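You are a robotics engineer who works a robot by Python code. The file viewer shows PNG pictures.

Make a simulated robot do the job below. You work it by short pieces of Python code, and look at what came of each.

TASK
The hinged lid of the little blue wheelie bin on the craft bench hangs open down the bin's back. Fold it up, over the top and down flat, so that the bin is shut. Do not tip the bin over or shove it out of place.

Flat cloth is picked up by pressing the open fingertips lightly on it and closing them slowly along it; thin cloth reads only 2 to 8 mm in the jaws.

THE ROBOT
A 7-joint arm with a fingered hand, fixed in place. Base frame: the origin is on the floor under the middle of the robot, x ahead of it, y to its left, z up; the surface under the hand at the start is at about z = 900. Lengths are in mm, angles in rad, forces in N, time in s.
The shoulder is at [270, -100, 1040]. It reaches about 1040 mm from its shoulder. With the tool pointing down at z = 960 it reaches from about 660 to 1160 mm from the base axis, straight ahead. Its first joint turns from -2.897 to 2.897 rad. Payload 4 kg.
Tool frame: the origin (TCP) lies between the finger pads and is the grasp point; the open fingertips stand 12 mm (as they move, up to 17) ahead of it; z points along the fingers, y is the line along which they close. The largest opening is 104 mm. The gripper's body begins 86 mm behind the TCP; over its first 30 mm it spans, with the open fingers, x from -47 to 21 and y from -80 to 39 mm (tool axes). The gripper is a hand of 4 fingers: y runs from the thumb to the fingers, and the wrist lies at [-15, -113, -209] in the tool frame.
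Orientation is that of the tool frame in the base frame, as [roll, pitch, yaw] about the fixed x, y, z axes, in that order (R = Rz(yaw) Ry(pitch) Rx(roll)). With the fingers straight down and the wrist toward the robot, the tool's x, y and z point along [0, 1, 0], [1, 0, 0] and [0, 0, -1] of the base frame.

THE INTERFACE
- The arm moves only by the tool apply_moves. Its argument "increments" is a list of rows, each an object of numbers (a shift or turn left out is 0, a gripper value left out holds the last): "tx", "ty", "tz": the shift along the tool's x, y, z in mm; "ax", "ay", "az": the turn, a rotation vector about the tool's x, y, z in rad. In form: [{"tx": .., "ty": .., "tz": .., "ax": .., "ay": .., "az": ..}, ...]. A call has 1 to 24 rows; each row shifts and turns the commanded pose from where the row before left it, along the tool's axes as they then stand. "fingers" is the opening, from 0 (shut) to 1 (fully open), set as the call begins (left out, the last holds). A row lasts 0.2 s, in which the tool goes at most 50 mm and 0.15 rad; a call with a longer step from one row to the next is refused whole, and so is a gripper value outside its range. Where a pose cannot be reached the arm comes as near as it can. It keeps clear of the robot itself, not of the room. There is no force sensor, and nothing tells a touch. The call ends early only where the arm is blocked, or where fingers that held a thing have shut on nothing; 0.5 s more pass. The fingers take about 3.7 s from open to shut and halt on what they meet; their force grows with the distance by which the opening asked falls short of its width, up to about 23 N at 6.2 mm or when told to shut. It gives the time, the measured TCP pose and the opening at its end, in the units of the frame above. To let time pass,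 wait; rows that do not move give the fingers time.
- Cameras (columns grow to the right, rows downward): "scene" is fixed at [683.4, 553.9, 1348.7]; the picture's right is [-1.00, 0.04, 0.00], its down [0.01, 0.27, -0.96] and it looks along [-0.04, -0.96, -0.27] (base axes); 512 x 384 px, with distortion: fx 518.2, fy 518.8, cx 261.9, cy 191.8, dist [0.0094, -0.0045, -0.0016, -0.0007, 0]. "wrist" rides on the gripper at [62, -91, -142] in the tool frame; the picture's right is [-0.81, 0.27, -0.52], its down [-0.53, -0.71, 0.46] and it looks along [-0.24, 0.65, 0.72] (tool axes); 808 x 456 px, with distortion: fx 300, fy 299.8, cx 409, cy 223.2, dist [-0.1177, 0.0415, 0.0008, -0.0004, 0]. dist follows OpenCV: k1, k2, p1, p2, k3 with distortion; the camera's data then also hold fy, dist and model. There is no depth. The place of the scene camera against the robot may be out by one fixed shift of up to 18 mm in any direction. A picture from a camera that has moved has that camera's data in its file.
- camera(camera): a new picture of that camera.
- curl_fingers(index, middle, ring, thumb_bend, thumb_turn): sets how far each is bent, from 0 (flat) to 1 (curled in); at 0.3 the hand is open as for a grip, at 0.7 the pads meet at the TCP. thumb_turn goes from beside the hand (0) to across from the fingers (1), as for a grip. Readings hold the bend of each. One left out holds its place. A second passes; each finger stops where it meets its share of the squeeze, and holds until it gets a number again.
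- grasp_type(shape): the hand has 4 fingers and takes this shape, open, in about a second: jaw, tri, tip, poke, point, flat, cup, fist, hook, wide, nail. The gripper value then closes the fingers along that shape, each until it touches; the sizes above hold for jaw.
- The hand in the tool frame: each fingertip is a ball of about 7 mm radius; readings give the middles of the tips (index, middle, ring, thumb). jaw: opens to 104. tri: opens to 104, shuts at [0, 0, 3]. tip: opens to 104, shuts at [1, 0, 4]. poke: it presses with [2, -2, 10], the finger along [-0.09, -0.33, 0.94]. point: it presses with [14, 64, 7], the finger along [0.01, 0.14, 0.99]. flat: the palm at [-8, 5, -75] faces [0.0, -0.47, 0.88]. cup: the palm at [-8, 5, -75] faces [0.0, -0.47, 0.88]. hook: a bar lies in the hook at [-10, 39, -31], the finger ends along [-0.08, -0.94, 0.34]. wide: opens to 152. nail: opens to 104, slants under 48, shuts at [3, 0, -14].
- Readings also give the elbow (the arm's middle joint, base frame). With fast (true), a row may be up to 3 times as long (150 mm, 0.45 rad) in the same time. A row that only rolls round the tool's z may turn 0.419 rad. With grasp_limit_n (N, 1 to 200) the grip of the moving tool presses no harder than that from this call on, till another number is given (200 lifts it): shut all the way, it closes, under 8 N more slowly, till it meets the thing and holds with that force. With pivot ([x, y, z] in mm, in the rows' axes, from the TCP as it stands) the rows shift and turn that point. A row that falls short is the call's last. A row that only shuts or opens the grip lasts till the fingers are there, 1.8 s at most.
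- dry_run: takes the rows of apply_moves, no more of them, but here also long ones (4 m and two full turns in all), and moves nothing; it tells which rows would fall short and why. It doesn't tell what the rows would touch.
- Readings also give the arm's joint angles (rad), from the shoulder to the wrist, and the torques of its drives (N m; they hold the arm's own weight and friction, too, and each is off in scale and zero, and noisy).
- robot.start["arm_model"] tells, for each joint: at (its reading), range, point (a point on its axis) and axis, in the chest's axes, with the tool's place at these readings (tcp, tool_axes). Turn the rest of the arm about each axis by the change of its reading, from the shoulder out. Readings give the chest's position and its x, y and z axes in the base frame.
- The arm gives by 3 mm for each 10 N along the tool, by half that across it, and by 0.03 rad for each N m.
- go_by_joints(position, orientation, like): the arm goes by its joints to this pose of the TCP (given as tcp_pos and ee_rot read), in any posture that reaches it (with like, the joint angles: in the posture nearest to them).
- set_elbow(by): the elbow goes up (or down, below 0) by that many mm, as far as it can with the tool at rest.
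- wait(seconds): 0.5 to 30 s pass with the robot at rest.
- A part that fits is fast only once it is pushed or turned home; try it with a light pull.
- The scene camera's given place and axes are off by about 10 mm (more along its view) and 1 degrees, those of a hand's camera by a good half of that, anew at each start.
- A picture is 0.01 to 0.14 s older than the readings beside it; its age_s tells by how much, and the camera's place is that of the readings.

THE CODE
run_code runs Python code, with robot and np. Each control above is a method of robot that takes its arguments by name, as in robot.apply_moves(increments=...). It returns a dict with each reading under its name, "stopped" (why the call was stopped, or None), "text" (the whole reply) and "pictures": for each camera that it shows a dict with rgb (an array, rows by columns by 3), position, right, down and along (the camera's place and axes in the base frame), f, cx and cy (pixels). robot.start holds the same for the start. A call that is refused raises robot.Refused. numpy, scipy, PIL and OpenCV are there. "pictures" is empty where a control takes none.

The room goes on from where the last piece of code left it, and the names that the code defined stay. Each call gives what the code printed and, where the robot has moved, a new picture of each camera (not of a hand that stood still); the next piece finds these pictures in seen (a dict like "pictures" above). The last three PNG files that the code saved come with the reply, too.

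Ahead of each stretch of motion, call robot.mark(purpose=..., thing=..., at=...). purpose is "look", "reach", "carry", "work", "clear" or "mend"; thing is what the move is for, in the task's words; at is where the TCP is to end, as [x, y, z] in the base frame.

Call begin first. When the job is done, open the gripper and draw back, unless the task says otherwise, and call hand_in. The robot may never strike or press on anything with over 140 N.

Request:
begin()

```text
The code runs in /workdir/runs/start0.
clock: 0.0
tcp_pos: [602.8, -45.3, 1254.8]
ee_rot: [-3.14, 0.001, 1.571]
opening: 103.5
shape: jaw
bend: [0.3, 0.3, 0.3, 0.3, 0.97]
fingertips: [[6.4, 58.1, 3.4], [-10.3, 59.0, 3.9], [-28.4, 58.8, 0.1], [-0.1, -59.5, 1.8]]
joint angles: [-0.017, -0.469, 0.094, 2.068, -0.035, 0.899, 0.129]
joint torques: [-0.54, -0.66, -0.76, -10.1, -0.04, -0.82, 0.02]
elbow: [116.5, -97.9, 1434.6]
chest position: [270.2, -0.5, 1038.8]
chest axes: [[1.0, -0.0002, -0.0013], [0.0002, 1.0, 0.0007], [0.0013, -0.0007, 1.0]]
at 0 s; pictures: scene, wrist
```

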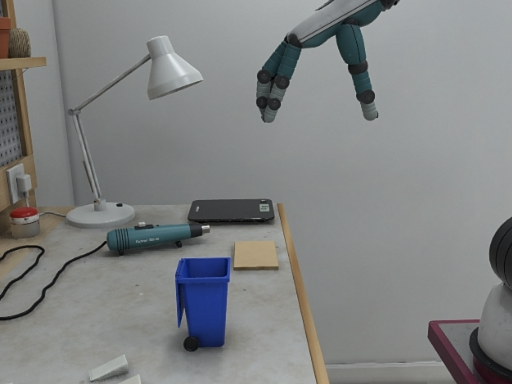

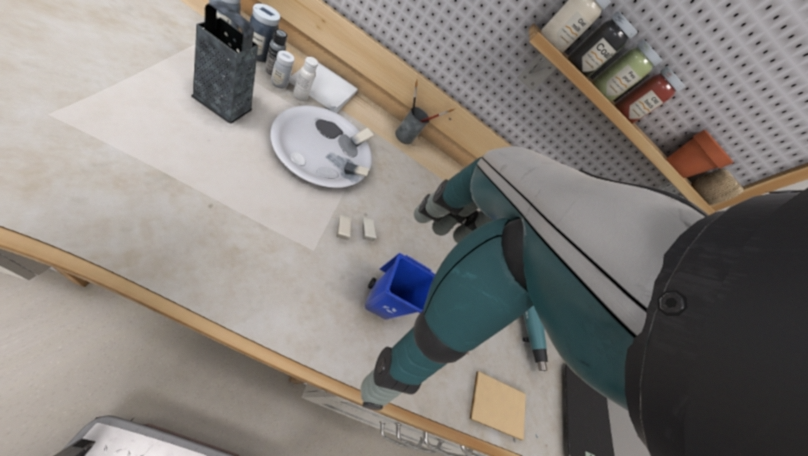

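```python
import numpy as np, cv2
from PIL import Image
s=robot.start
print(s.keys())
print(s['text'])
for k,p in s['pictures'].items():
    print(k,{a:b for a,b in p.items() if a!='rgb'})
print(s['arm_model'])
def crop(p,box,sc,name):
    im=Image.fromarray(p['rgb']).crop(box)
    im=im.resize((im.width*sc,im.height*sc),Image.BICUBIC); im.save(name)
crop(s['pictures']['scene'],(150,240,260,365),8,'a.png')
crop(s['pictures']['wrist'],(350,235,460,335),9,'b.png')
crop(s['pictures']['scene'],(0,0,512,384),2,'c.png')
```

```text
dict_keys(['stopped', 'text', 'clock', 'tcp_pos', 'ee_rot', 'opening', 'shape', 'bend', 'fingertips', 'joint angles', 'joint torques', 'elbow', 'chest position', 'chest axes', 'pictures', 'arm_model'])
clock: 0.0
tcp_pos: [602.8, -45.3, 1254.8]
ee_rot: [-3.14, 0.001, 1.571]
opening: 103.5
shape: jaw
bend: [0.3, 0.3, 0.3, 0.3, 0.97]
fingertips: [[6.4, 58.1, 3.4], [-10.3, 59.0, 3.9], [-28.4, 58.8, 0.1], [-0.1, -59.5, 1.8]]
joint angles: [-0.017, -0.469, 0.094, 2.068, -0.035, 0.899, 0.129]
joint torques: [-0.54, -0.66, -0.76, -10.1, -0.04, -0.82, 0.02]
elbow: [116.5, -97.9, 1434.6]
chest position: [270.2, -0.5, 1038.8]
chest axes: [[1.0, -0.0002, -0.0013], [0.0002, 1.0, 0.0007], [0.0013, -0.0007, 1.0]]
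scene {'position': array([ 683.4,  553.9, 1348.7]), 'right': array([-0.9991,  0.0417,  0.    ]), 'down': array([ 0.0112,  0.2687, -0.9632]), 'along': array([-0.0401, -0.9623, -0.2689]), 'f': 518.2, 'cx': 261.9, 'cy': 191.8, 'fy': 518.8, 'dist': array([ 0.0094, -0.0045, -0.0016, -0.0007,  0.    ]), 'model': 'radial', 'age_s': 0.1}
wrist {'position': array([ 512.7,   17.1, 1395.4]), 'right': array([ 0.2747, -0.811 ,  0.5165]), 'down': array([-0.7148, -0.5315, -0.4543]), 'along': array([ 0.6431, -0.2444, -0.7257]), 'f': 300.0, 'cx': 409.0, 'cy': 223.2, 'fy': 299.8, 'dist': array([-0.1177,  0.0415,  0.0008, -0.0004,  0.    ]), 'model': 'radial', 'age_s': 0.109}
{'at': [-0.01798, -0.46932, 0.09442, 2.06752, -0.03508, 0.89954, 0.12933], 'range': [[-2.86234, 2.86234], [-1.46608, 2.05949], [-2.56563, 2.56563], [0.03491, 2.56563], [-2.86234, 2.86234], [-2.00713, 2.00713], [-3.00197, 3.00197]], 'point': [[-1.1, -99.4, -142.9], [-1.3, -99.3, 1.1], [-59.0, -100.2, 114.5], [-158.1, -98.0, 397.1], [-37.5, -84.0, 433.7], [216.8, -58.3, 426.6], [259.0, -58.3, 370.7]], 'axis': [[0.0013, -0.0007, -1.0], [-0.0179, 0.9998, -0.0007], [-0.4534, -0.0075, 0.8913], [-0.1019, 0.9938, -0.0435], [0.9945, 0.1007, -0.0279], [-0.1026, 0.9916, -0.0786], [0.6031, -0.0008, -0.7977]], 'slides': [False, False, False, False, False, False, False], 'tcp': [330.6, -43.5, 217.5], 'tool_axes': [[0.0002, 1.0, -0.0008], [1.0, -0.0002, 0.0016], [0.0016, -0.0008, -1.0]]}
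at 0 s; pictures: a.png, b.png, c.png
```

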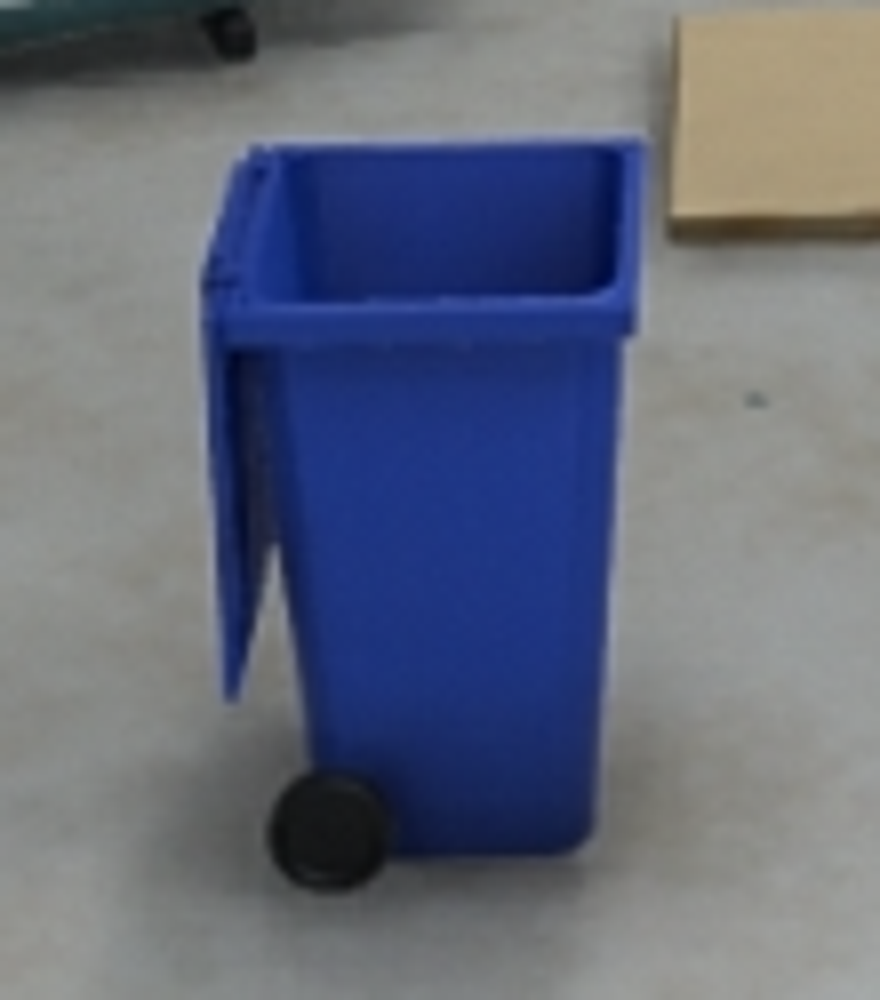

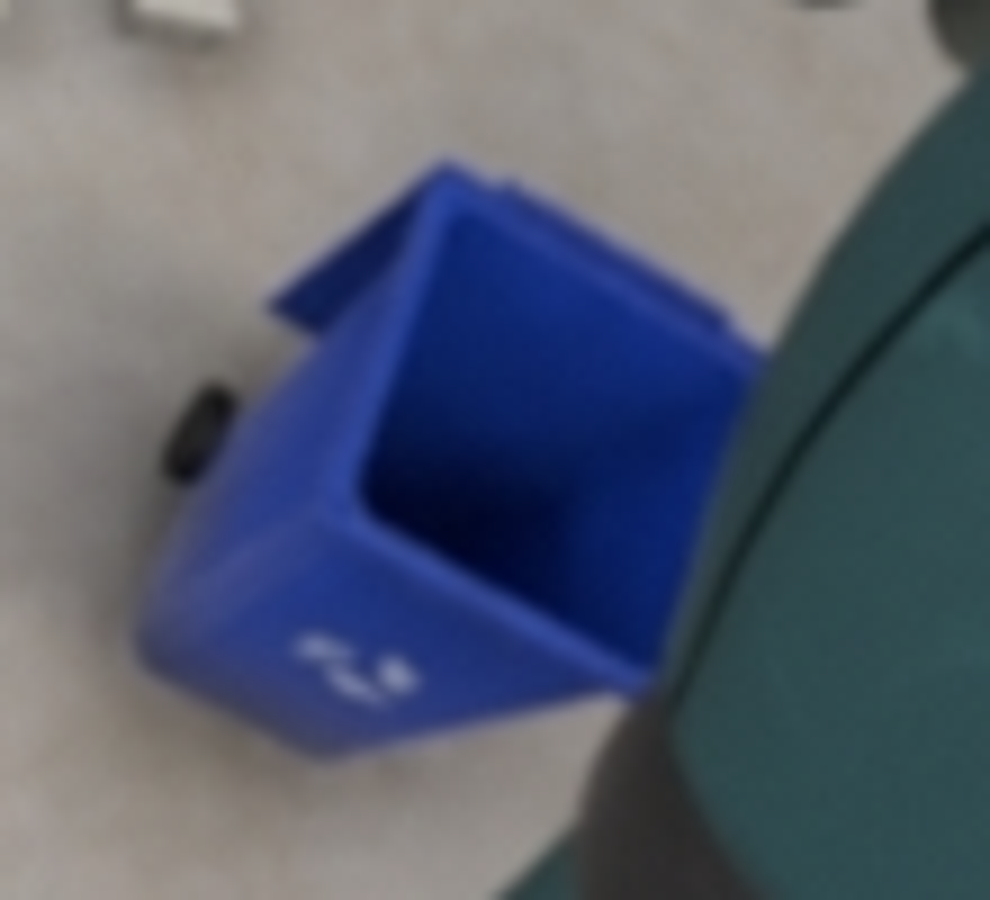

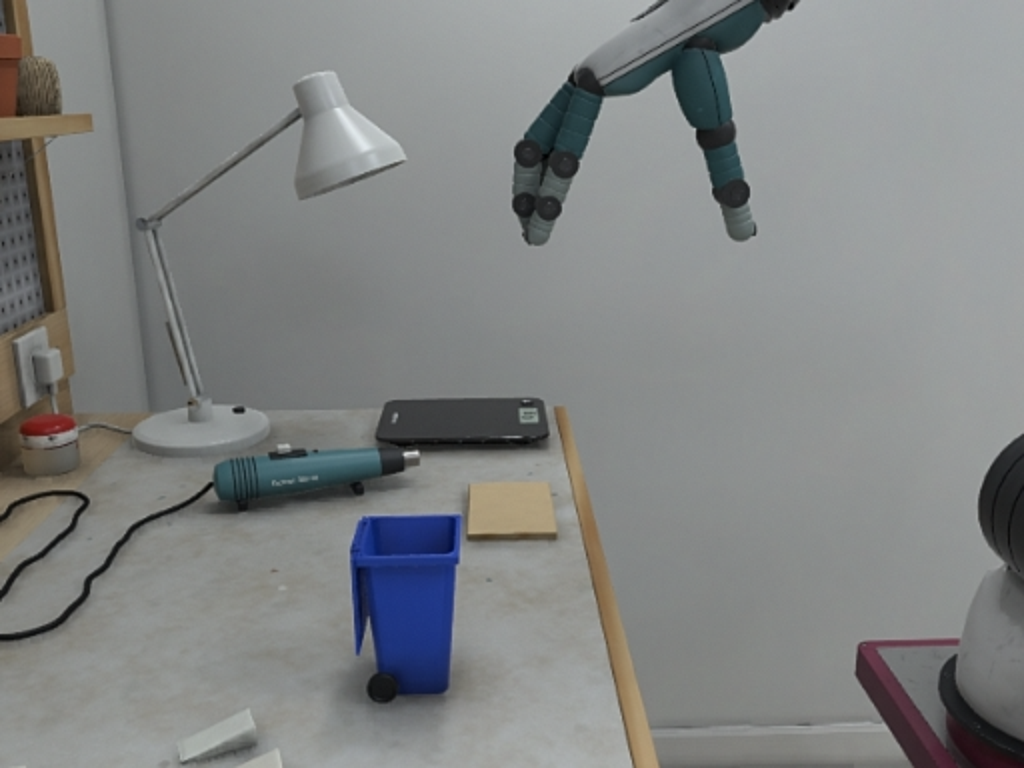

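```python
from scipy.spatial.transform import Rotation as Rot
def K(p): return np.array([[p['f'],0,p['cx']],[0,p['fy'],p['cy']],[0,0,1.]])
def Rc(p):
    M=np.array([p['right'],p['down'],p['along']]); u,_,v=np.linalg.svd(M); return u@v
def ray(p,uv):
    n=cv2.undistortPoints(np.array([[uv]],float),K(p),np.array(p['dist']))[0,0]
    d=Rc(p).T@np.array([n[0],n[1],1]); return np.array(p['position']),d/np.linalg.norm(d)
def proj(p,X):
    X=np.atleast_2d(X).astype(float); c=(X-p['position'])@Rc(p).T
    return cv2.projectPoints(c,np.zeros(3),np.zeros(3),K(p),np.array(p['dist']))[0][:,0]
def tri(*rs):
    A=0;b=0
    for o,d in rs:
        M=np.eye(3)-np.outer(d,d);A=A+M;b=b+M@o
    X=np.linalg.solve(A,b);return X.round(1),[round(np.linalg.norm(np.cross(X-o,d)),1) for o,d in rs]
def onz(p,uv,z):
    o,d=ray(p,uv);return (o+d*(z-o[2])/d[2]).round(1)
S0=s['pictures']['scene'];W0=s['pictures']['wrist']
a=lambda u,v:(150+u/8-.5,240+v/8-.5)
b=lambda u,v:(350+u/9-.5,235+v/9-.5)
for n,x,y in [('frontL',a(635,305),b(335,505)),('frontR',a(648,140),b(650,695)),('hingeL',a(210,300),b(445,163)),('lidL',a(230,703),b(268,305)),('wheel',a(330,832),b(195,430)),('botFL',a(592,850),b(140,650)),
  ('card1',(278,268),(477.5,371.5)),('card2',(274,240.5),(525,393)),]:
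    print(n,tri(ray(S0,x),ray(W0,y)))
for uv in [(234,268),(278,268),(274,241),(234.5,241)]: print(onz(S0,uv,905))
for uv in [(477.5,371.5),(525,393),(524,438),(471,417)]: print(onz(W0,uv,905))
R0=Rot.from_euler('xyz',s['ee_rot']).as_matrix()
tips=np.array(s['tcp_pos'])+np.array(s['fingertips'])@R0.T
print(tips,proj(S0,tips),proj(W0,tips))
print(onz(S0,a(330,893),900),onz(S0,a(580,857),900))
crop(S0,(240,0,410,135),6,'a.png')
crop(W0,(300,130,808,456),2,'b.png')
```

```text
frontL (array([ 701.4, -107.3, 1040.9]), [np.float64(0.3), np.float64(0.3)])
frontR (array([ 698.7, -166.1, 1045.9]), [np.float64(1.9), np.float64(1.9)])
hingeL (array([ 771.3, -105.7, 1041.2]), [np.float64(4.3), np.float64(4.3)])
lidL (array([ 773.4, -108. ,  964.2]), [np.float64(1.6), np.float64(1.6)])
wheel (array([ 757.5, -112.2,  935.6]), [np.float64(1.2), np.float64(1.2)])
botFL (array([ 713. , -120.3,  927.2]), [np.float64(1.5), np.float64(1.5)])
card1 (array([ 644.9, -296.9,  993.3]), [np.float64(32.9), np.float64(32.9)])
card2 (array([ 643.6, -388.5, 1010. ]), [np.float64(31.1), np.float64(31.1)])
[ 699.9 -446.1  905. ]
[ 608.2 -442.3  905. ]
[ 606.5 -598.6  905. ]
[ 700.3 -602.6  905. ]
[ 713.7 -398.   905. ]
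[ 718.1 -538.7  905. ]
[ 631.6 -542.7  905. ]
[ 628.5 -398.6  905. ]
[[ 660.89320729  -38.89166357 1251.30107293]
 [ 661.79581125  -55.59197316 1250.81634042]
 [ 661.6055493   -73.68820292 1254.63475223]
 [ 543.29723064  -45.41382431 1253.09486598]] [[259.9753031  134.71030979]
 [258.67584332 132.82027038]
 [258.29446836 127.3122866 ]
 [359.94805035 131.56561778]] [[425.40323692 208.19942887]
 [443.56594244 220.1319565 ]
 [465.75083392 231.04279264]
 [378.70197232 382.89471998]]
[ 763.1 -149.6  900. ] [ 715.7 -159.9  900. ]
at 0 s; pictures: a.png, b.png
```

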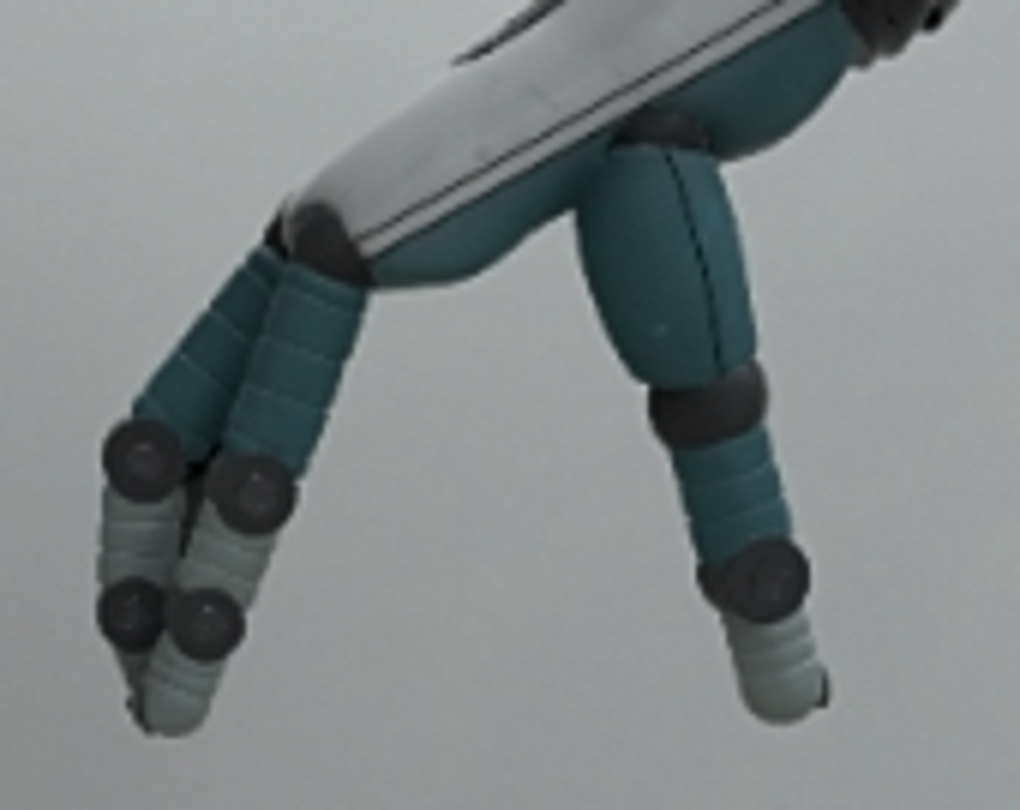

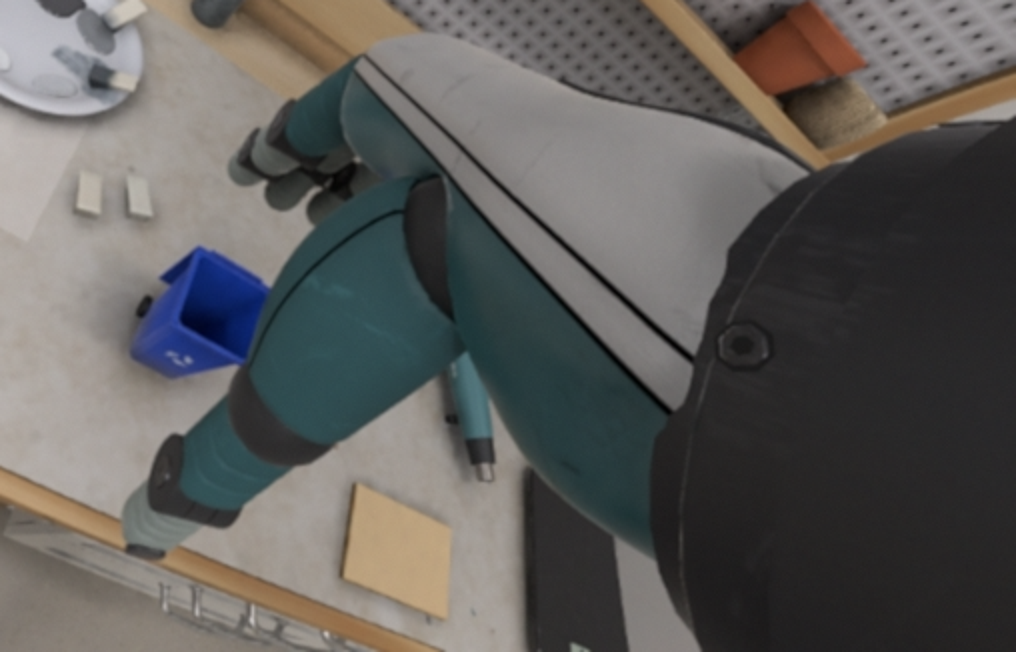

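```python
from PIL import ImageDraw
def gcrop(p,box,sc,pts=None,lines=None,step=10,gain=1.0):
    arr=p['rgb']
    if gain!=1: arr=(255*(arr/255.)**(1/gain)).astype(np.uint8)
    im=Image.fromarray(arr).crop(box); im=im.resize((im.width*sc,im.height*sc),Image.BICUBIC)
    d=ImageDraw.Draw(im)
    f=lambda u,v:((u-box[0]+.5)*sc,(v-box[1]+.5)*sc)
    for u in range((box[0]//step+1)*step,box[2],step):
        x=f(u,0)[0]; d.line([(x,0),(x,6)],fill='yellow'); d.text((x-8,7),str(u),fill='yellow')
        for v in range((box[1]//step+1)*step,box[3],step):
            x,y=f(u,v); d.rectangle([x-.5,y-.5,x+.5,y+.5],fill='yellow')
    for v in range((box[1]//step+1)*step,box[3],step):
        y=f(0,v)[1]; d.line([(0,y),(6,y)],fill='yellow'); d.text((8,y-5),str(v),fill='yellow')
    if pts is not None:
        for u,v in pts:
            x,y=f(u,v); d.ellipse([x-3,y-3,x+3,y+3],outline='red')
    if lines is not None:
        for L in lines: d.line([f(*q) for q in L],fill=(255,80,0))
    return im
def side(ims,name):
    W=sum(i.width for i in ims);H=max(i.height for i in ims);o=Image.new('RGB',(W,H));x=0
    for i in ims:o.paste(i,(x,0));x+=i.width
    o.save(name)
side([gcrop(S0,(180,190,300,280),7),gcrop(W0,(460,340,580,456),6)],'a.png')
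side([gcrop(S0,(80,340,160,384),9),gcrop(W0,(325,200,390,250),10)],'b.png')
side([gcrop(S0,(165,250,240,358),9,gain=1.5),gcrop(W0,(358,245,442,328),10,gain=1.5)],'c.png')
```

```text
at 0 s; pictures: a.png, b.png, c.png
```

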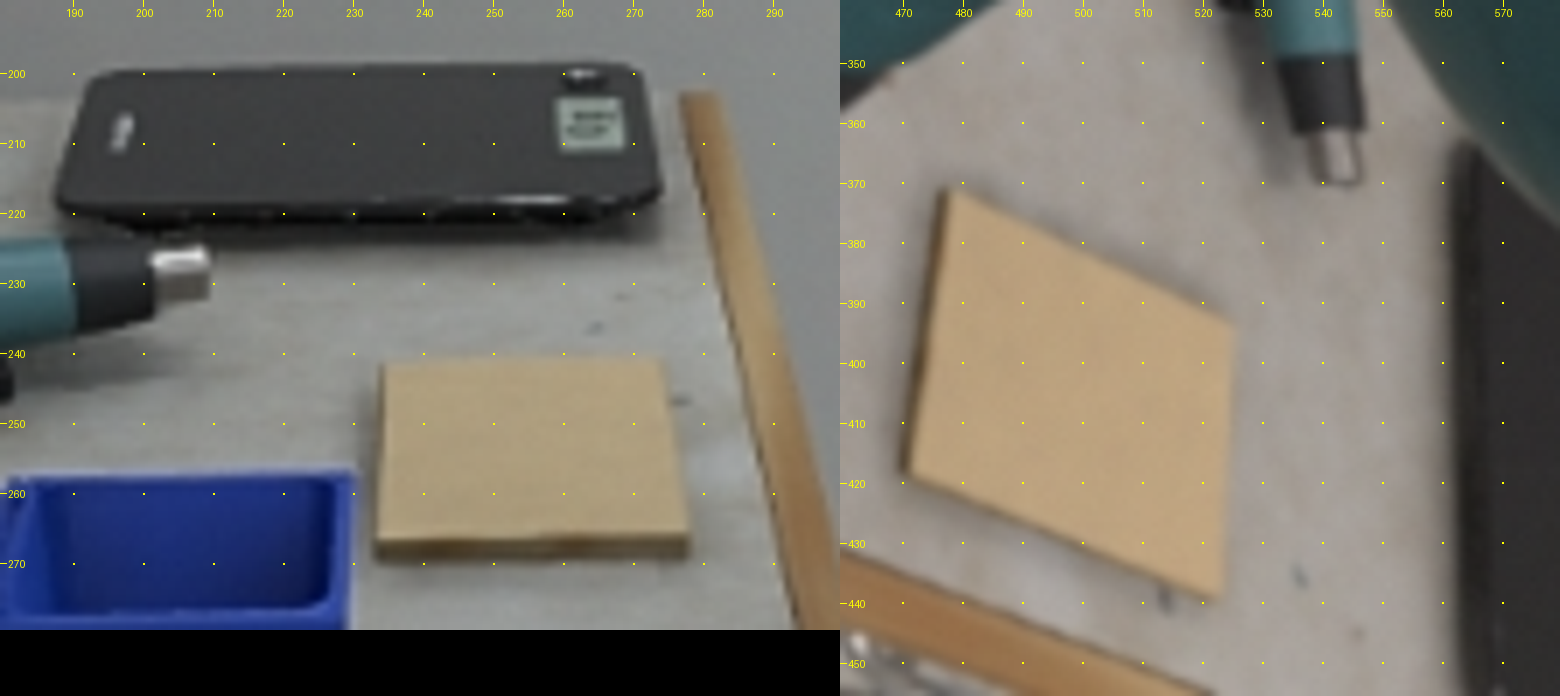

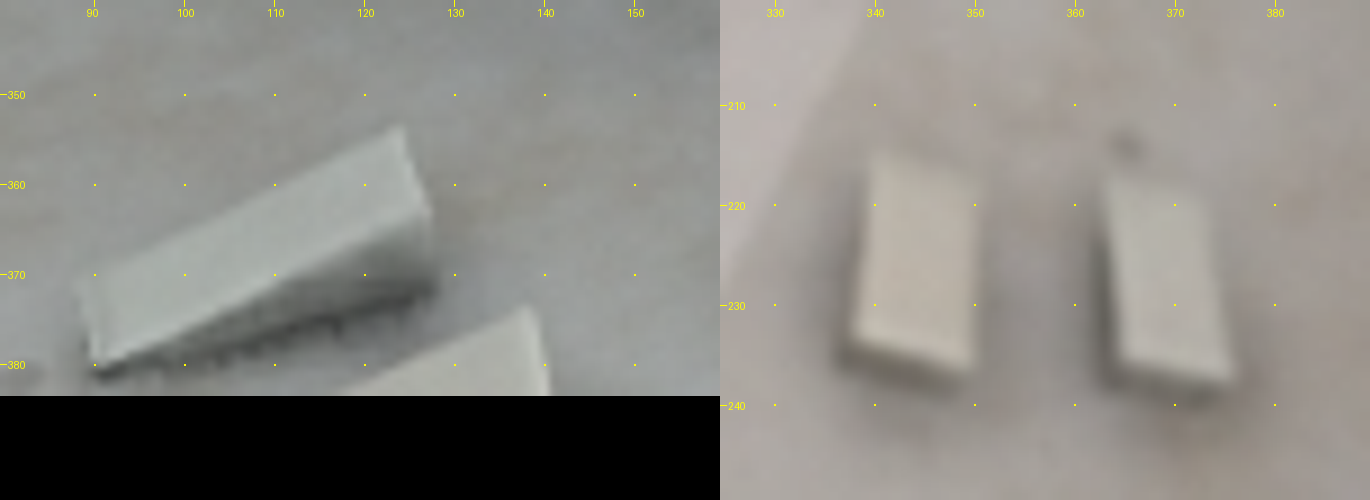

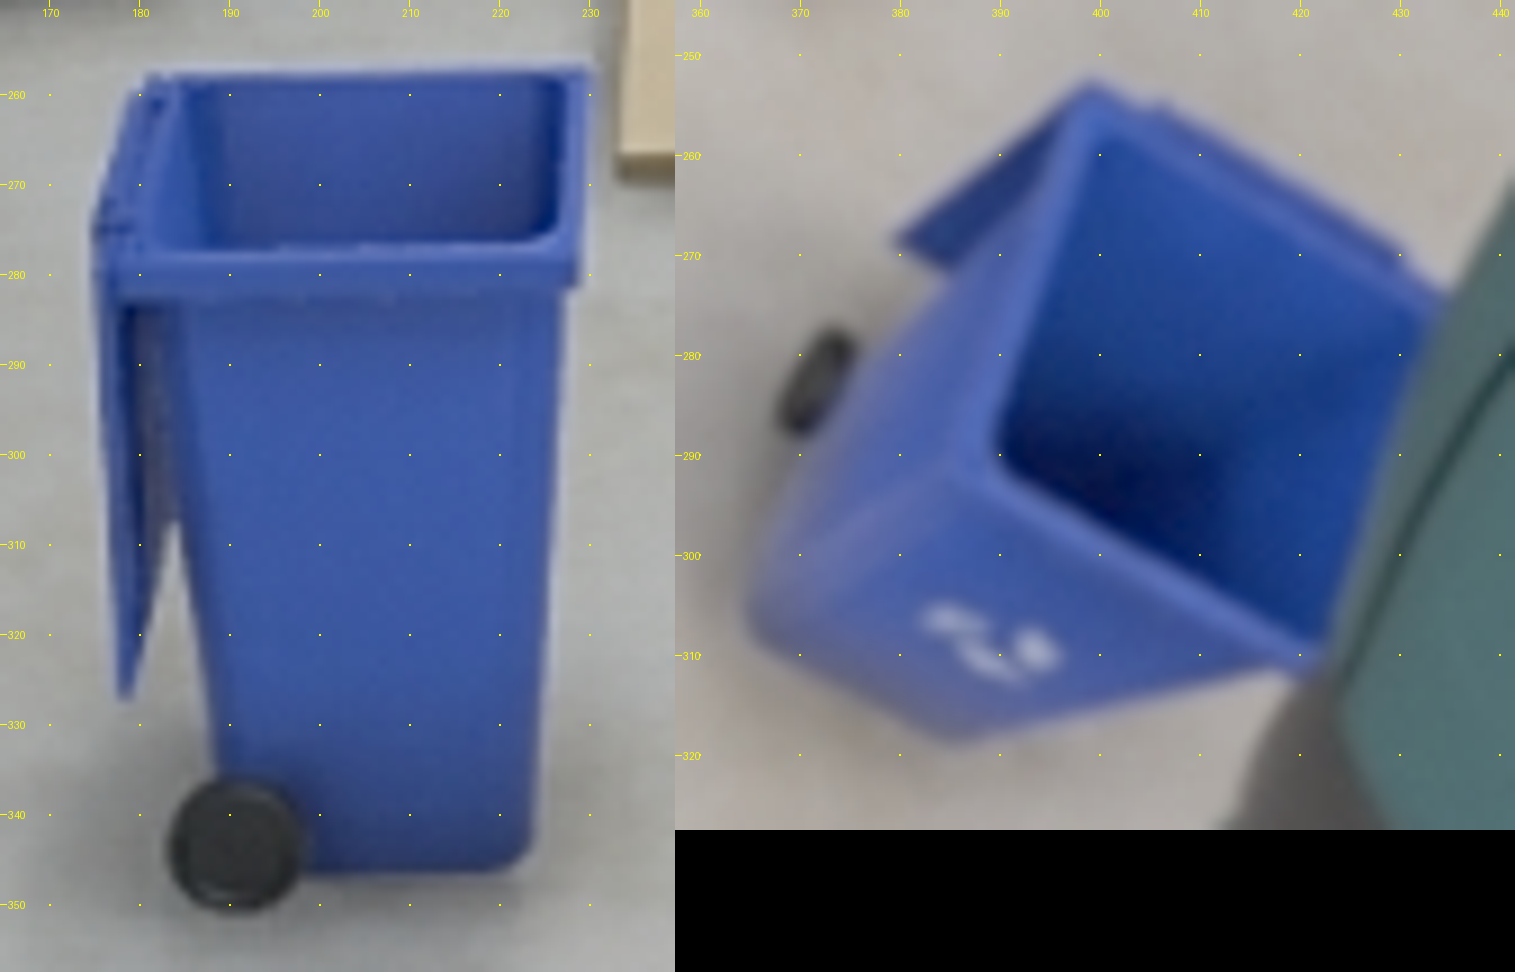

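```python
from scipy.optimize import least_squares
views={'S':(S0,None),'W0':(W0,s)}
obs={'cA':{'S':(233.2,266.5),'W0':(477.5,370.5)},'cB':{'S':(234.3,241.3),'W0':(525.8,393.5)},'cC':{'S':(274.2,240.5),'W0':(523.3,439.3)},'cD':{'S':(278,265.8),'W0':(471,418)},
't1':{'S':(276.7,246.7),'W0':(513.7,439.5)},'t2':{'S':(264.5,236.3),'W0':(536,435.5)},'t3':{'S':(268.3,231.8),'W0':(545.7,445.3)},'noz':{'S':(209.2,228.4),'W0':(542.5,369.5)},
's1':{'S':(124,353.5),'W0':(376.2,238)},'s2':{'S':(127.5,363),'W0':(364.3,235.6)},'t4':{'S':(90.3,381),'W0':(362.7,217.3)},'s3':{'S':(138.7,373.4),'W0':(350,236.8)},
'lidL':{'S':(178.3,327.3),'W0':(379,268.5)},'wheelL':{'S':(190.7,343.5),'W0':(370.5,282.3)},'rimFL':{'S':(228.8,277.3),'W0':(386.5,291.3)},'hingeL':{'S':(176,278),'W0':(399,252.5)}}
def RT(r): return Rot.from_euler('xyz',r['ee_rot']).as_matrix(),np.array(r['tcp_pos'])
def tipsW(r):
    R,t=RT(r);return t+np.array(r['fingertips'])@R.T
known=[('S',tipsW(s)[0],(268.7,116.5),1.0),('S',tipsW(s)[3],(369.5,114),1.0),('W0',tipsW(s)[0],(422.5,214),1.5),('W0',tipsW(s)[1],(441,226),1.5),('W0',tipsW(s)[3],(374.5,390),2.5)]
def cam(name,x):
    p,r=views[name];q=dict(p)
    if r is None:
        dR=Rot.from_rotvec(x[3:6]).as_matrix();q['position']=p['position']+x[:3]
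    else:
        R,_=RT(r);dR=Rot.from_rotvec(R@x[9:12]).as_matrix();q['position']=p['position']+R@x[6:9]
    for k in('right','down','along'):q[k]=dR@p[k]
    return q
def BA():
    names=list(obs)
    x0=np.r_[np.zeros(12),900,np.concatenate([tri(*[ray(views[v][0],uv) for v,uv in obs[n].items()])[0] for n in names])]
    def res(x):
        C={v:cam(v,x) for v in views}
        r=[x[:3]/11,x[3:6]/.013,x[6:9]/4,x[9:12]/.008,[(x[12]-900)/4]]
        for i,n in enumerate(names):
            X=x[13+3*i:16+3*i]
            for v,uv in obs[n].items(): r.append((proj(C[v],X)[0]-uv)/.6)
            if n[0]=='t': r.append([(X[2]-x[12])/.7])
        for v,X,uv,sg in known: r.append((proj(C[v],X)[0]-uv)/sg)
        return np.concatenate(r)
    o=least_squares(res,x0,loss='soft_l1',x_scale='jac');x=o.x
    sd=np.sqrt(np.diag(np.linalg.inv(o.jac.T@o.jac)))
    print('cam',x[:13].round(3),o.cost)
    C={v:cam(v,x) for v in views}
    P={}
    for i,n in enumerate(names):
        P[n]=x[13+3*i:16+3*i];print(n,P[n].round(1),sd[13+3*i:16+3*i].round(1),{v:(proj(C[v],P[n])[0]-uv).round(1).tolist() for v,uv in obs[n].items()})
    for v,X,uv,sg in known: print(v,(proj(C[v],X)[0]-uv).round(1))
    return x,C,P
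np.set_printoptions(suppress=True,linewidth=160)
x,C,P=BA()
zt=P['rimFL'][2]
for uv in [(228.8,277.3),(230.3,257),(180.5,257.7),(176,278.2)]: print(onz(C['S'],uv,zt))
side([gcrop(W0,(400,180,480,250),8,pts=proj(C['W0'],tipsW(s))),gcrop(W0,(345,345,425,415),8,pts=proj(C['W0'],tipsW(s)))],'a.png')
gcrop(S0,(245,70,390,135),8,pts=proj(C['S'],tipsW(s))).save('b.png')
```

```text
cam [  1.189   2.011 -18.688   0.002  -0.005   0.015   0.378   2.897  -3.641   0.      0.004   0.001 900.328] 5.277446209070165
cA [ 717.5 -394.   909.2] [3.8 6.4 3.8] {'S': [0.2, 0.1], 'W0': [0.2, -0.2]}
cB [ 719.5 -538.2  907.2] [4.6 9.1 4.4] {'S': [-0.1, -0.1], 'W0': [-0.1, 0.1]}
cC [ 630.  -535.7  908.8] [4.2 9.3 4.4] {'S': [-0.2, -0.1], 'W0': [-0.1, 0.2]}
cD [ 628.8 -395.3  908.8] [3.4 6.4 3.7] {'S': [0.1, 0.0], 'W0': [0.0, -0.1]}
t1 [ 624.9 -518.3  900.3] [4.1 8.5 3.4] {'S': [-0.0, 0.0], 'W0': [0.0, 0.0]}
t2 [ 649.6 -583.8  900.4] [4.5 9.7 3.5] {'S': [0.1, 0.2], 'W0': [0.1, -0.1]}
t3 [ 639.3 -614.9  900.3] [ 4.7 10.3  3.5] {'S': [0.2, 0.1], 'W0': [0.1, -0.1]}
noz [ 777.3 -561.4  931. ] [5.1 9.6 4.6] {'S': [-0.3, -0.3], 'W0': [-0.3, 0.3]}
s1 [863.4 -90.6 913.9] [3.5 3.7 3.5] {'S': [0.0, 0.0], 'W0': [0.1, -0.1]}
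s2 [853.1 -66.7 914.3] [3.4 3.6 3.4] {'S': [0.1, 0.1], 'W0': [0.1, -0.1]}
t4 [899.7 -48.8 900.3] [3.8 3.7 3.4] {'S': [-0.0, -0.1], 'W0': [-0.1, 0.1]}
s3 [833.3 -42.9 914.2] [3.3 3.4 3.4] {'S': [0.1, 0.0], 'W0': [0.1, -0.1]}
lidL [ 789.1 -112.6  940.9] [2.9 3.3 3.1] {'S': [-0.1, -0.1], 'W0': [-0.1, 0.1]}
wheelL [ 772.6 -116.2  911.7] [3.  3.5 3.3] {'S': [0.1, 0.1], 'W0': [0.1, -0.1]}
rimFL [ 715.6 -114.6 1017.4] [2.3 2.8 2.5] {'S': [-0.7, -0.3], 'W0': [-0.4, 0.6]}
hingeL [ 788.  -111.5 1018.4] [2.5 2.8 2.4] {'S': [0.1, 0.1], 'W0': [0.1, -0.2]}
S [0.2 0.5]
S [ 0.2 -0.2]
W0 [ 0.2 -0.2]
W0 [-0.1 -0.5]
W0 [ 0.8 -0.2]
[ 714.6 -113.5 1017.4]
[ 714.8 -186.3 1017.4]
[ 791.3 -186.6 1017.4]
[ 788.5 -113.5 1017.4]
at 0 s; pictures: a.png, b.png
```

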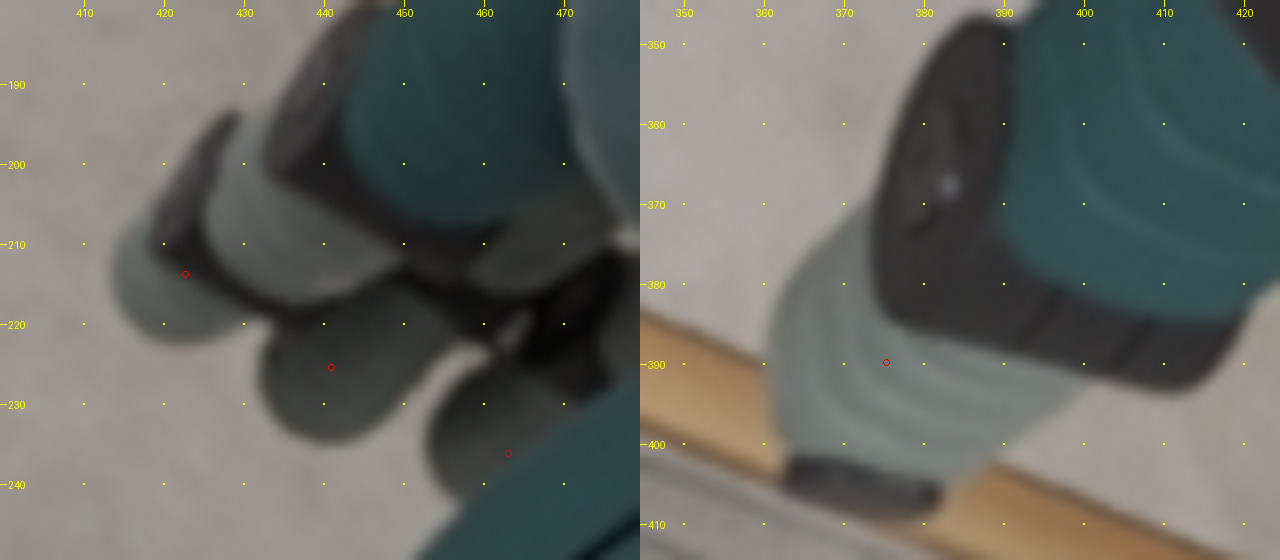

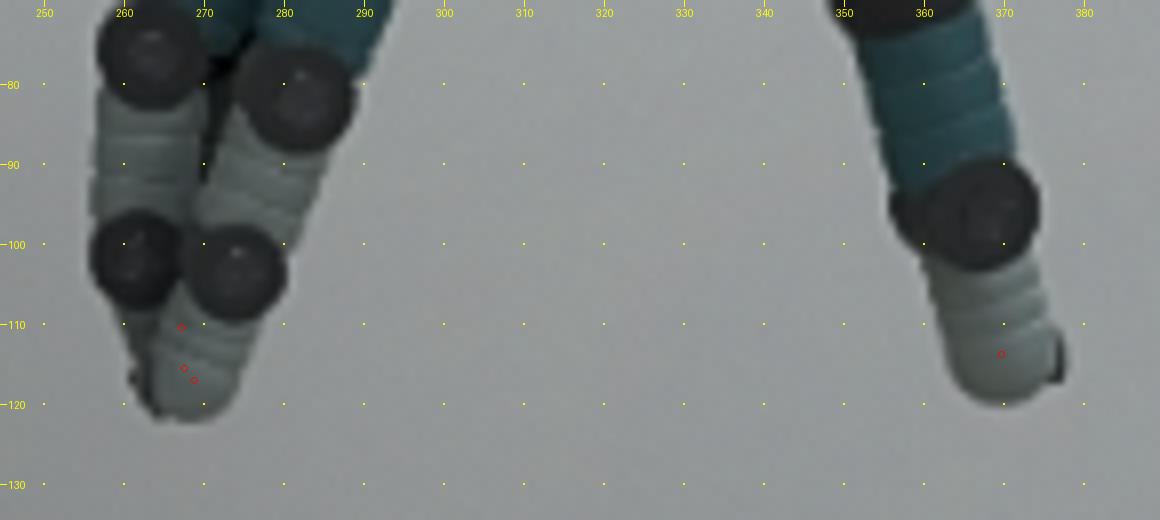

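```python
robot.mark(purpose='reach',thing='hinged lid of the blue wheelie bin',at=[740,-280,925])
r=robot.curl_fingers(index=0.0,middle=1.0,ring=1.0,thumb_bend=0.35,thumb_turn=0.0)
print(r['text'])
```

```text
clock: 2.0
tcp_pos: [601.0, -44.4, 1256.6]
ee_rot: [-3.14, -0.001, 1.571]
opening: 141.9
shape: fingers
bend: [0.01, 0.82, 0.8, 0.33, 0.64]
fingertips: [[11.4, 96.1, -24.8], [-10.0, -9.6, -22.2], [-24.9, -12.9, -18.8], [63.0, -52.1, -15.4]]
joint angles: [-0.017, -0.471, 0.094, 2.065, -0.035, 0.906, 0.131]
joint torques: [-0.46, 0.04, -0.66, -10.01, -0.07, -0.78, 0.07]
elbow: [113.8, -99.6, 1435.2]
chest position: [270.2, -0.4, 1038.8]
chest axes: [[1.0, 0.0, -0.0013], [0.0, 1.0, 0.0007], [0.0013, -0.0007, 1.0]]
at 2 s; pictures: scene, wrist
```

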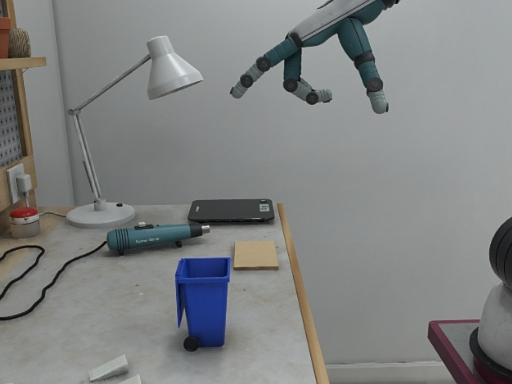

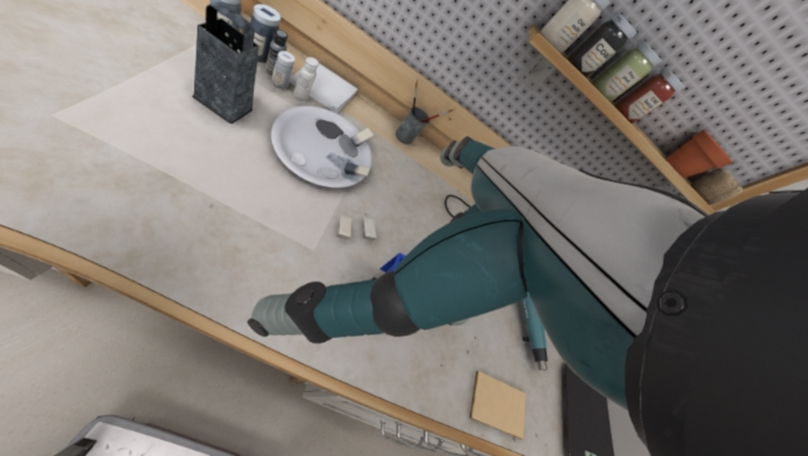

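```python
r=robot.camera(camera='scene');print(r['text'])
S1=r['pictures']['scene'];r1=r
gcrop(S1,(220,0,410,130),7,pts=proj(C['S'],tipsW(r)) if 'fingertips' in r else None).save('a.png')
```

```text
taken
at 2 s; pictures: a.png
```

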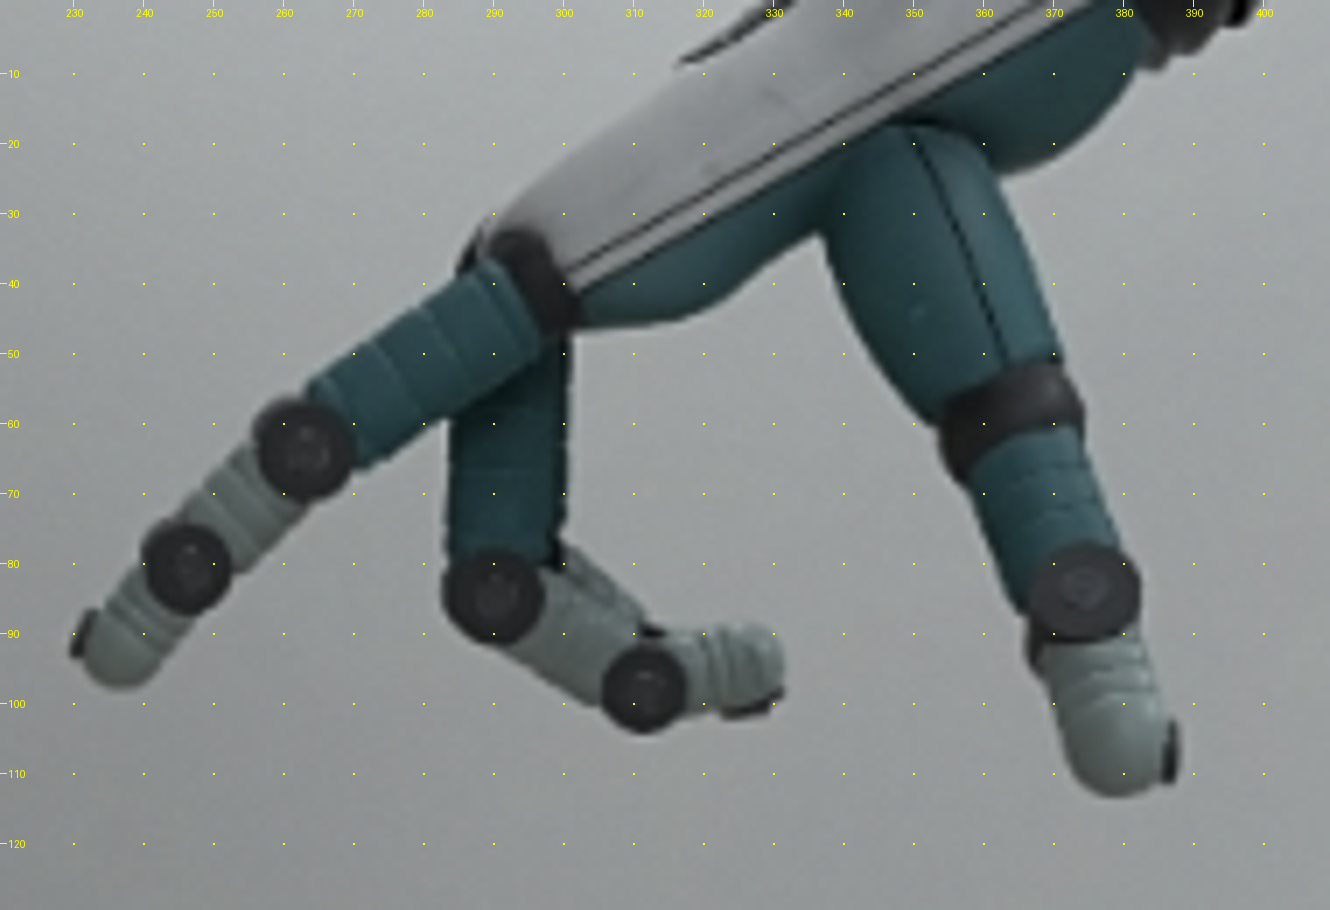

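```python
TIP=np.array([11.4,96.1,-24.8])
f=np.array([-.09,np.cos(np.radians(46)),np.sin(np.radians(46))]);f/=np.linalg.norm(f)
def ori(h,p,rho):
    h,p,rho=np.radians([h,p,rho])
    d=np.array([np.cos(h)*np.cos(p),np.sin(h)*np.cos(p),-np.sin(p)])
    l=np.array([-np.sin(h),np.cos(h),0]);u=np.cross(d,l)
    e=l*np.cos(rho)+u*np.sin(rho)
    ex=np.array([1.,0,0]);ex=ex-f*(ex@f);ex/=np.linalg.norm(ex)
    return np.c_[d,e,np.cross(d,e)]@np.c_[f,ex,np.cross(f,ex)].T
HP={'mPIP':((-8,32,-32),9),'mDIP':((-10,7,-18),8),'rPIP':((-30,28,-36),9),'rDIP':((-27,4,-18),8),'rtip':((-25,-13,-19),7),'rK':((-37,25,-80),11),'heel':((-35,-45,-115),15),'fl':((-15,-70,-150),42),'wr':((-15,-113,-209),62),'th':((63,-52,-15),8),'cam':((62,-91,-142),30)}
Rs=RT(s)[0]
for h in (65,75):
 for p in (22,28,35):
  for rho in (0,20,40,60,80):
    R=ori(h,p,rho)
    z={k:(R@(np.array(v)-TIP))[2]-rr for k,(v,rr) in HP.items()};y={k:(R@(np.array(v)-TIP))[1]+rr for k,(v,rr) in HP.items()}
    k=min(z,key=z.get);k2=max(y,key=y.get)
    print(h,p,rho,k,round(z[k]),k2,round(y[k2]),'rot',np.degrees(Rot.from_matrix(Rs.T@R).magnitude()).round(),'cam',(R@(np.array(HP['cam'][0])-TIP)).round(),'wr',(R@(np.array(HP['wr'][0])-TIP)).round())
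am=s['arm_model'];CH=np.array(s['chest position']);CA=np.array(s['chest axes']).T
def fk(q):
    R=np.eye(3);t=np.zeros(3);pts=[]
    for i in range(7):
        p=np.array(am['point'][i]);pts.append(CH+CA@(R@p+t))
        Ri=Rot.from_rotvec(np.array(am['axis'][i])*(q[i]-am['at'][i])).as_matrix()
        t=R@(p-Ri@p)+t;R=R@Ri
    return CA@R@np.array(am['tool_axes']).T,CH+CA@(R@np.array(am['tcp'])+t),np.array(pts)
def ik(R,t,q0):
    def res(q):
        Rq,tq,_=fk(q);return np.r_[tq-t,300*Rot.from_matrix(R.T@Rq).as_rotvec(),2*(q-q0)]
    o=least_squares(res,q0,bounds=np.array(am['range']).T);return o.x,np.linalg.norm(o.fun[:6])
for o in [(70,28,40),(70,25,60),(70,35,20)]:
    R=ori(*o);q=np.array(am['at'])
    for tp in [(760,-240,1060),(780,-180,950),(850,-170,1017),(790,-170,1080),(730,-170,1025)]:
        q,e=ik(R,np.array(tp)-R@TIP,q);print(o,tp,q.round(2),round(e,1),fk(q)[2][3].round())
```

```text
65 22 0 th -76 mPIP -55 rot 73.0 cam [-122. -188.   32.] wr [ -65. -260.   82.]
65 22 20 rtip -67 mPIP -51 rot 65.0 cam [-135. -176.   45.] wr [ -77. -261.   67.]
65 22 40 rtip -66 mPIP -44 rot 62.0 cam [-141. -166.   62.] wr [ -93. -258.   56.]
65 22 60 rDIP -55 th -32 rot 65.0 cam [-141. -157.   82.] wr [-111. -252.   51.]
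65 22 80 rPIP -39 th -18 rot 73.0 cam [-134. -151.  102.] wr [-128. -243.   52.]
65 28 0 th -61 mPIP -57 rot 71.0 cam [-120. -184.   55.] wr [ -60. -251.  109.]
65 28 20 rtip -56 mPIP -53 rot 62.0 cam [-132. -171.   68.] wr [ -73. -253.   95.]
65 28 40 rtip -55 mPIP -46 rot 59.0 cam [-138. -159.   84.] wr [ -90. -251.   85.]
65 28 60 rDIP -47 th -30 rot 61.0 cam [-137. -148.  103.] wr [-108. -246.   80.]
65 28 80 rPIP -31 th -12 rot 69.0 cam [-129. -141.  121.] wr [-125. -237.   81.]
65 35 0 th -43 mPIP -58 rot 70.0 cam [-117. -176.   81.] wr [ -54. -237.  139.]
65 35 20 rtip -43 mPIP -54 rot 60.0 cam [-128. -162.   93.] wr [ -68. -241.  126.]
65 35 40 rDIP -44 mPIP -47 rot 55.0 cam [-133. -148.  108.] wr [ -85. -240.  116.]
65 35 60 rDIP -36 th -26 rot 56.0 cam [-131. -136.  125.] wr [-103. -235.  112.]
65 35 80 rPIP -23 th -4 rot 64.0 cam [-123. -126.  143.] wr [-120. -226.  113.]
75 22 0 th -76 mPIP -55 rot 82.0 cam [ -88. -206.   32.] wr [ -19. -267.   82.]
75 22 20 rtip -67 mPIP -53 rot 74.0 cam [-102. -197.   45.] wr [ -31. -270.   67.]
75 22 40 rtip -66 mPIP -49 rot 70.0 cam [-110. -188.   62.] wr [ -47. -270.   56.]
75 22 60 rDIP -55 mPIP -43 rot 70.0 cam [-112. -179.   82.] wr [ -65. -267.   51.]
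75 22 80 rPIP -39 mPIP -35 rot 76.0 cam [-106. -172.  102.] wr [ -84. -262.   52.]
75 28 0 th -61 mPIP -57 rot 81.0 cam [ -86. -202.   55.] wr [ -16. -257.  109.]
75 28 20 rtip -56 mPIP -55 rot 71.0 cam [-100. -191.   68.] wr [ -28. -262.   95.]
75 28 40 rtip -55 mPIP -51 rot 66.0 cam [-108. -180.   84.] wr [ -45. -263.   85.]
75 28 60 rDIP -47 mPIP -44 rot 66.0 cam [-109. -170.  103.] wr [ -63. -261.   80.]
75 28 80 rPIP -31 mPIP -36 rot 71.0 cam [-103. -161.  121.] wr [ -82. -255.   81.]
75 35 0 th -43 mPIP -58 rot 80.0 cam [ -84. -194.   81.] wr [ -12. -243.  139.]
75 35 20 rtip -43 mPIP -57 rot 69.0 cam [ -98. -182.   93.] wr [ -25. -249.  126.]
75 35 40 rDIP -44 mPIP -53 rot 62.0 cam [-105. -169.  108.] wr [ -42. -251.  116.]
75 35 60 rDIP -36 mPIP -45 rot 61.0 cam [-106. -156.  125.] wr [ -60. -249.  112.]
75 35 80 rPIP -23 th -28 rot 66.0 cam [ -99. -146.  143.] wr [ -79. -244.  113.]
(70, 28, 40) (760, -240, 1060) [ 1.    0.63  0.34  1.69  0.69  1.48 -1.57] 0.0 [ 432. -329. 1360.]
(70, 28, 40) (780, -180, 950) [ 0.92  0.78  0.36  1.81  0.73  1.23 -1.69] 0.0 [ 477. -348. 1317.]
(70, 28, 40) (850, -170, 1017) [ 0.83  0.75  0.38  1.61  0.75  1.32 -1.5 ] 0.0 [ 495. -323. 1323.]
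(70, 28, 40) (790, -170, 1080) [ 0.91  0.57  0.39  1.76  0.76  1.4  -1.51] 0.0 [ 439. -296. 1378.]
(70, 28, 40) (730, -170, 1025) [ 0.98  0.57  0.37  1.95  0.75  1.32 -1.68] 0.0 [ 425. -307. 1378.]
(70, 25, 60) (760, -240, 1060) [ 0.97  0.62  0.27  1.76  0.77  1.55 -1.32] 0.0 [ 434. -324. 1362.]
(70, 25, 60) (780, -180, 950) [ 0.89  0.78  0.28  1.86  0.82  1.31 -1.46] 0.0 [ 482. -345. 1316.]
(70, 25, 60) (850, -170, 1017) [ 0.81  0.74  0.32  1.68  0.86  1.38 -1.26] 0.0 [ 495. -319. 1327.]
(70, 25, 60) (790, -170, 1080) [ 0.89  0.55  0.32  1.83  0.86  1.46 -1.26] 0.0 [ 440. -290. 1380.]
(70, 25, 60) (730, -170, 1025) [ 0.95  0.57  0.29  2.    0.83  1.39 -1.44] 0.0 [ 429. -304. 1377.]
(70, 35, 20) (760, -240, 1060) [-1.66 -1.44 -1.35  1.63 -0.61  1.43 -0.73] 0.0 [ 346. -514. 1102.]
(70, 35, 20) (780, -180, 950) [-1.71 -1.47 -1.58  1.77 -0.65  1.15 -0.8 ] 0.0 [ 365. -512. 1084.]
(70, 35, 20) (850, -170, 1017) [-1.88 -1.39 -1.52  1.55 -0.58  1.24 -0.77] 0.0 [ 433. -485. 1117.]
(70, 35, 20) (790, -170, 1080) [-1.74 -1.32 -1.42  1.68 -0.51  1.27 -0.7 ] 0.0 [ 378. -496. 1152.]
(70, 35, 20) (730, -170, 1025) [-1.6  -1.38 -1.46  1.9  -0.56  1.18 -0.72] 0.0 [ 319. -514. 1126.]
at 2 s; pictures: none, as the robot has not moved
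```

```python
from scipy.spatial.transform import Slerp
cmd=[Rot.from_euler('xyz',[-3.1405,0,1.571]).as_matrix(),np.array([601.9,-44.9,1255.7])]
def rows_for(poses):
    R,t=cmd;rows=[]
    for R2,t2 in poses:
        d=R.T@(t2-t);w=Rot.from_matrix(R.T@R2).as_rotvec()
        rows.append(dict(zip(('tx','ty','tz','ax','ay','az'),map(float,np.r_[d,w]))));R,t=R2,t2
    return rows
def go(poses):
    global last
    r=robot.apply_moves(increments=rows_for(poses));cmd[:]=poses[-1];last=r
    print(r['text']);print('stopped',r['stopped'])
    R,t=RT(r);print('err',(t-cmd[1]).round(1),Rot.from_matrix(R@cmd[0].T).as_rotvec().round(4),'tip',tipsW(r)[0].round(1),'cmd tip',(cmd[1]+cmd[0]@TIP).round(1))
    return r
def ease(n):
    u=np.arange(1,n+1)/n;return .25*u+.75*(3*u**2-2*u**3)
RW=ori(70,30,75)
p0=cmd[1]+cmd[0]@TIP;p2=np.array([752,-255,1003.]);p1=np.array([725,-235,1160.])
sl=Slerp([0,1],Rot.from_matrix([cmd[0],RW]))
poses=[]
for u in ease(14):
    R=sl(min(u,1)).as_matrix();p=(1-u)**2*p0+2*u*(1-u)*p1+u*u*p2;poses.append((R,p-R@TIP))
rows=rows_for(poses)
print([(round(np.linalg.norm([q['tx'],q['ty'],q['tz']])),round(np.linalg.norm([q['ax'],q['ay'],q['az']]),3)) for q in rows])
more=[(RW,np.array(p)-RW@TIP) for p in [(780,-180,950),(830,-168,970),(850,-168,1017),(830,-168,1060),(790,-168,1080),(750,-168,1060),(730,-168,1028)]]
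print(robot.dry_run(increments=rows_for(poses+more))['text'])
```

```text
[(13, np.float64(0.033)), (22, np.float64(0.056)), (29, np.float64(0.075)), (33, np.float64(0.09)), (35, np.float64(0.101)), (36, np.float64(0.109)), (36, np.float64(0.113)), (34, np.float64(0.113)), (32, np.float64(0.109)), (29, np.float64(0.101)), (25, np.float64(0.09)), (21, np.float64(0.075)), (16, np.float64(0.056)), (9, np.float64(0.033))]
every row is in reach
fingertips at the last pose, as now bent (base frame): [[730.0, -167.0, 1028.0], [637.0, -223.0, 1022.0], [635.0, -229.0, 1008.0], [590.0, -202.0, 1089.0]]
at 2 s; pictures: scene, wrist
```

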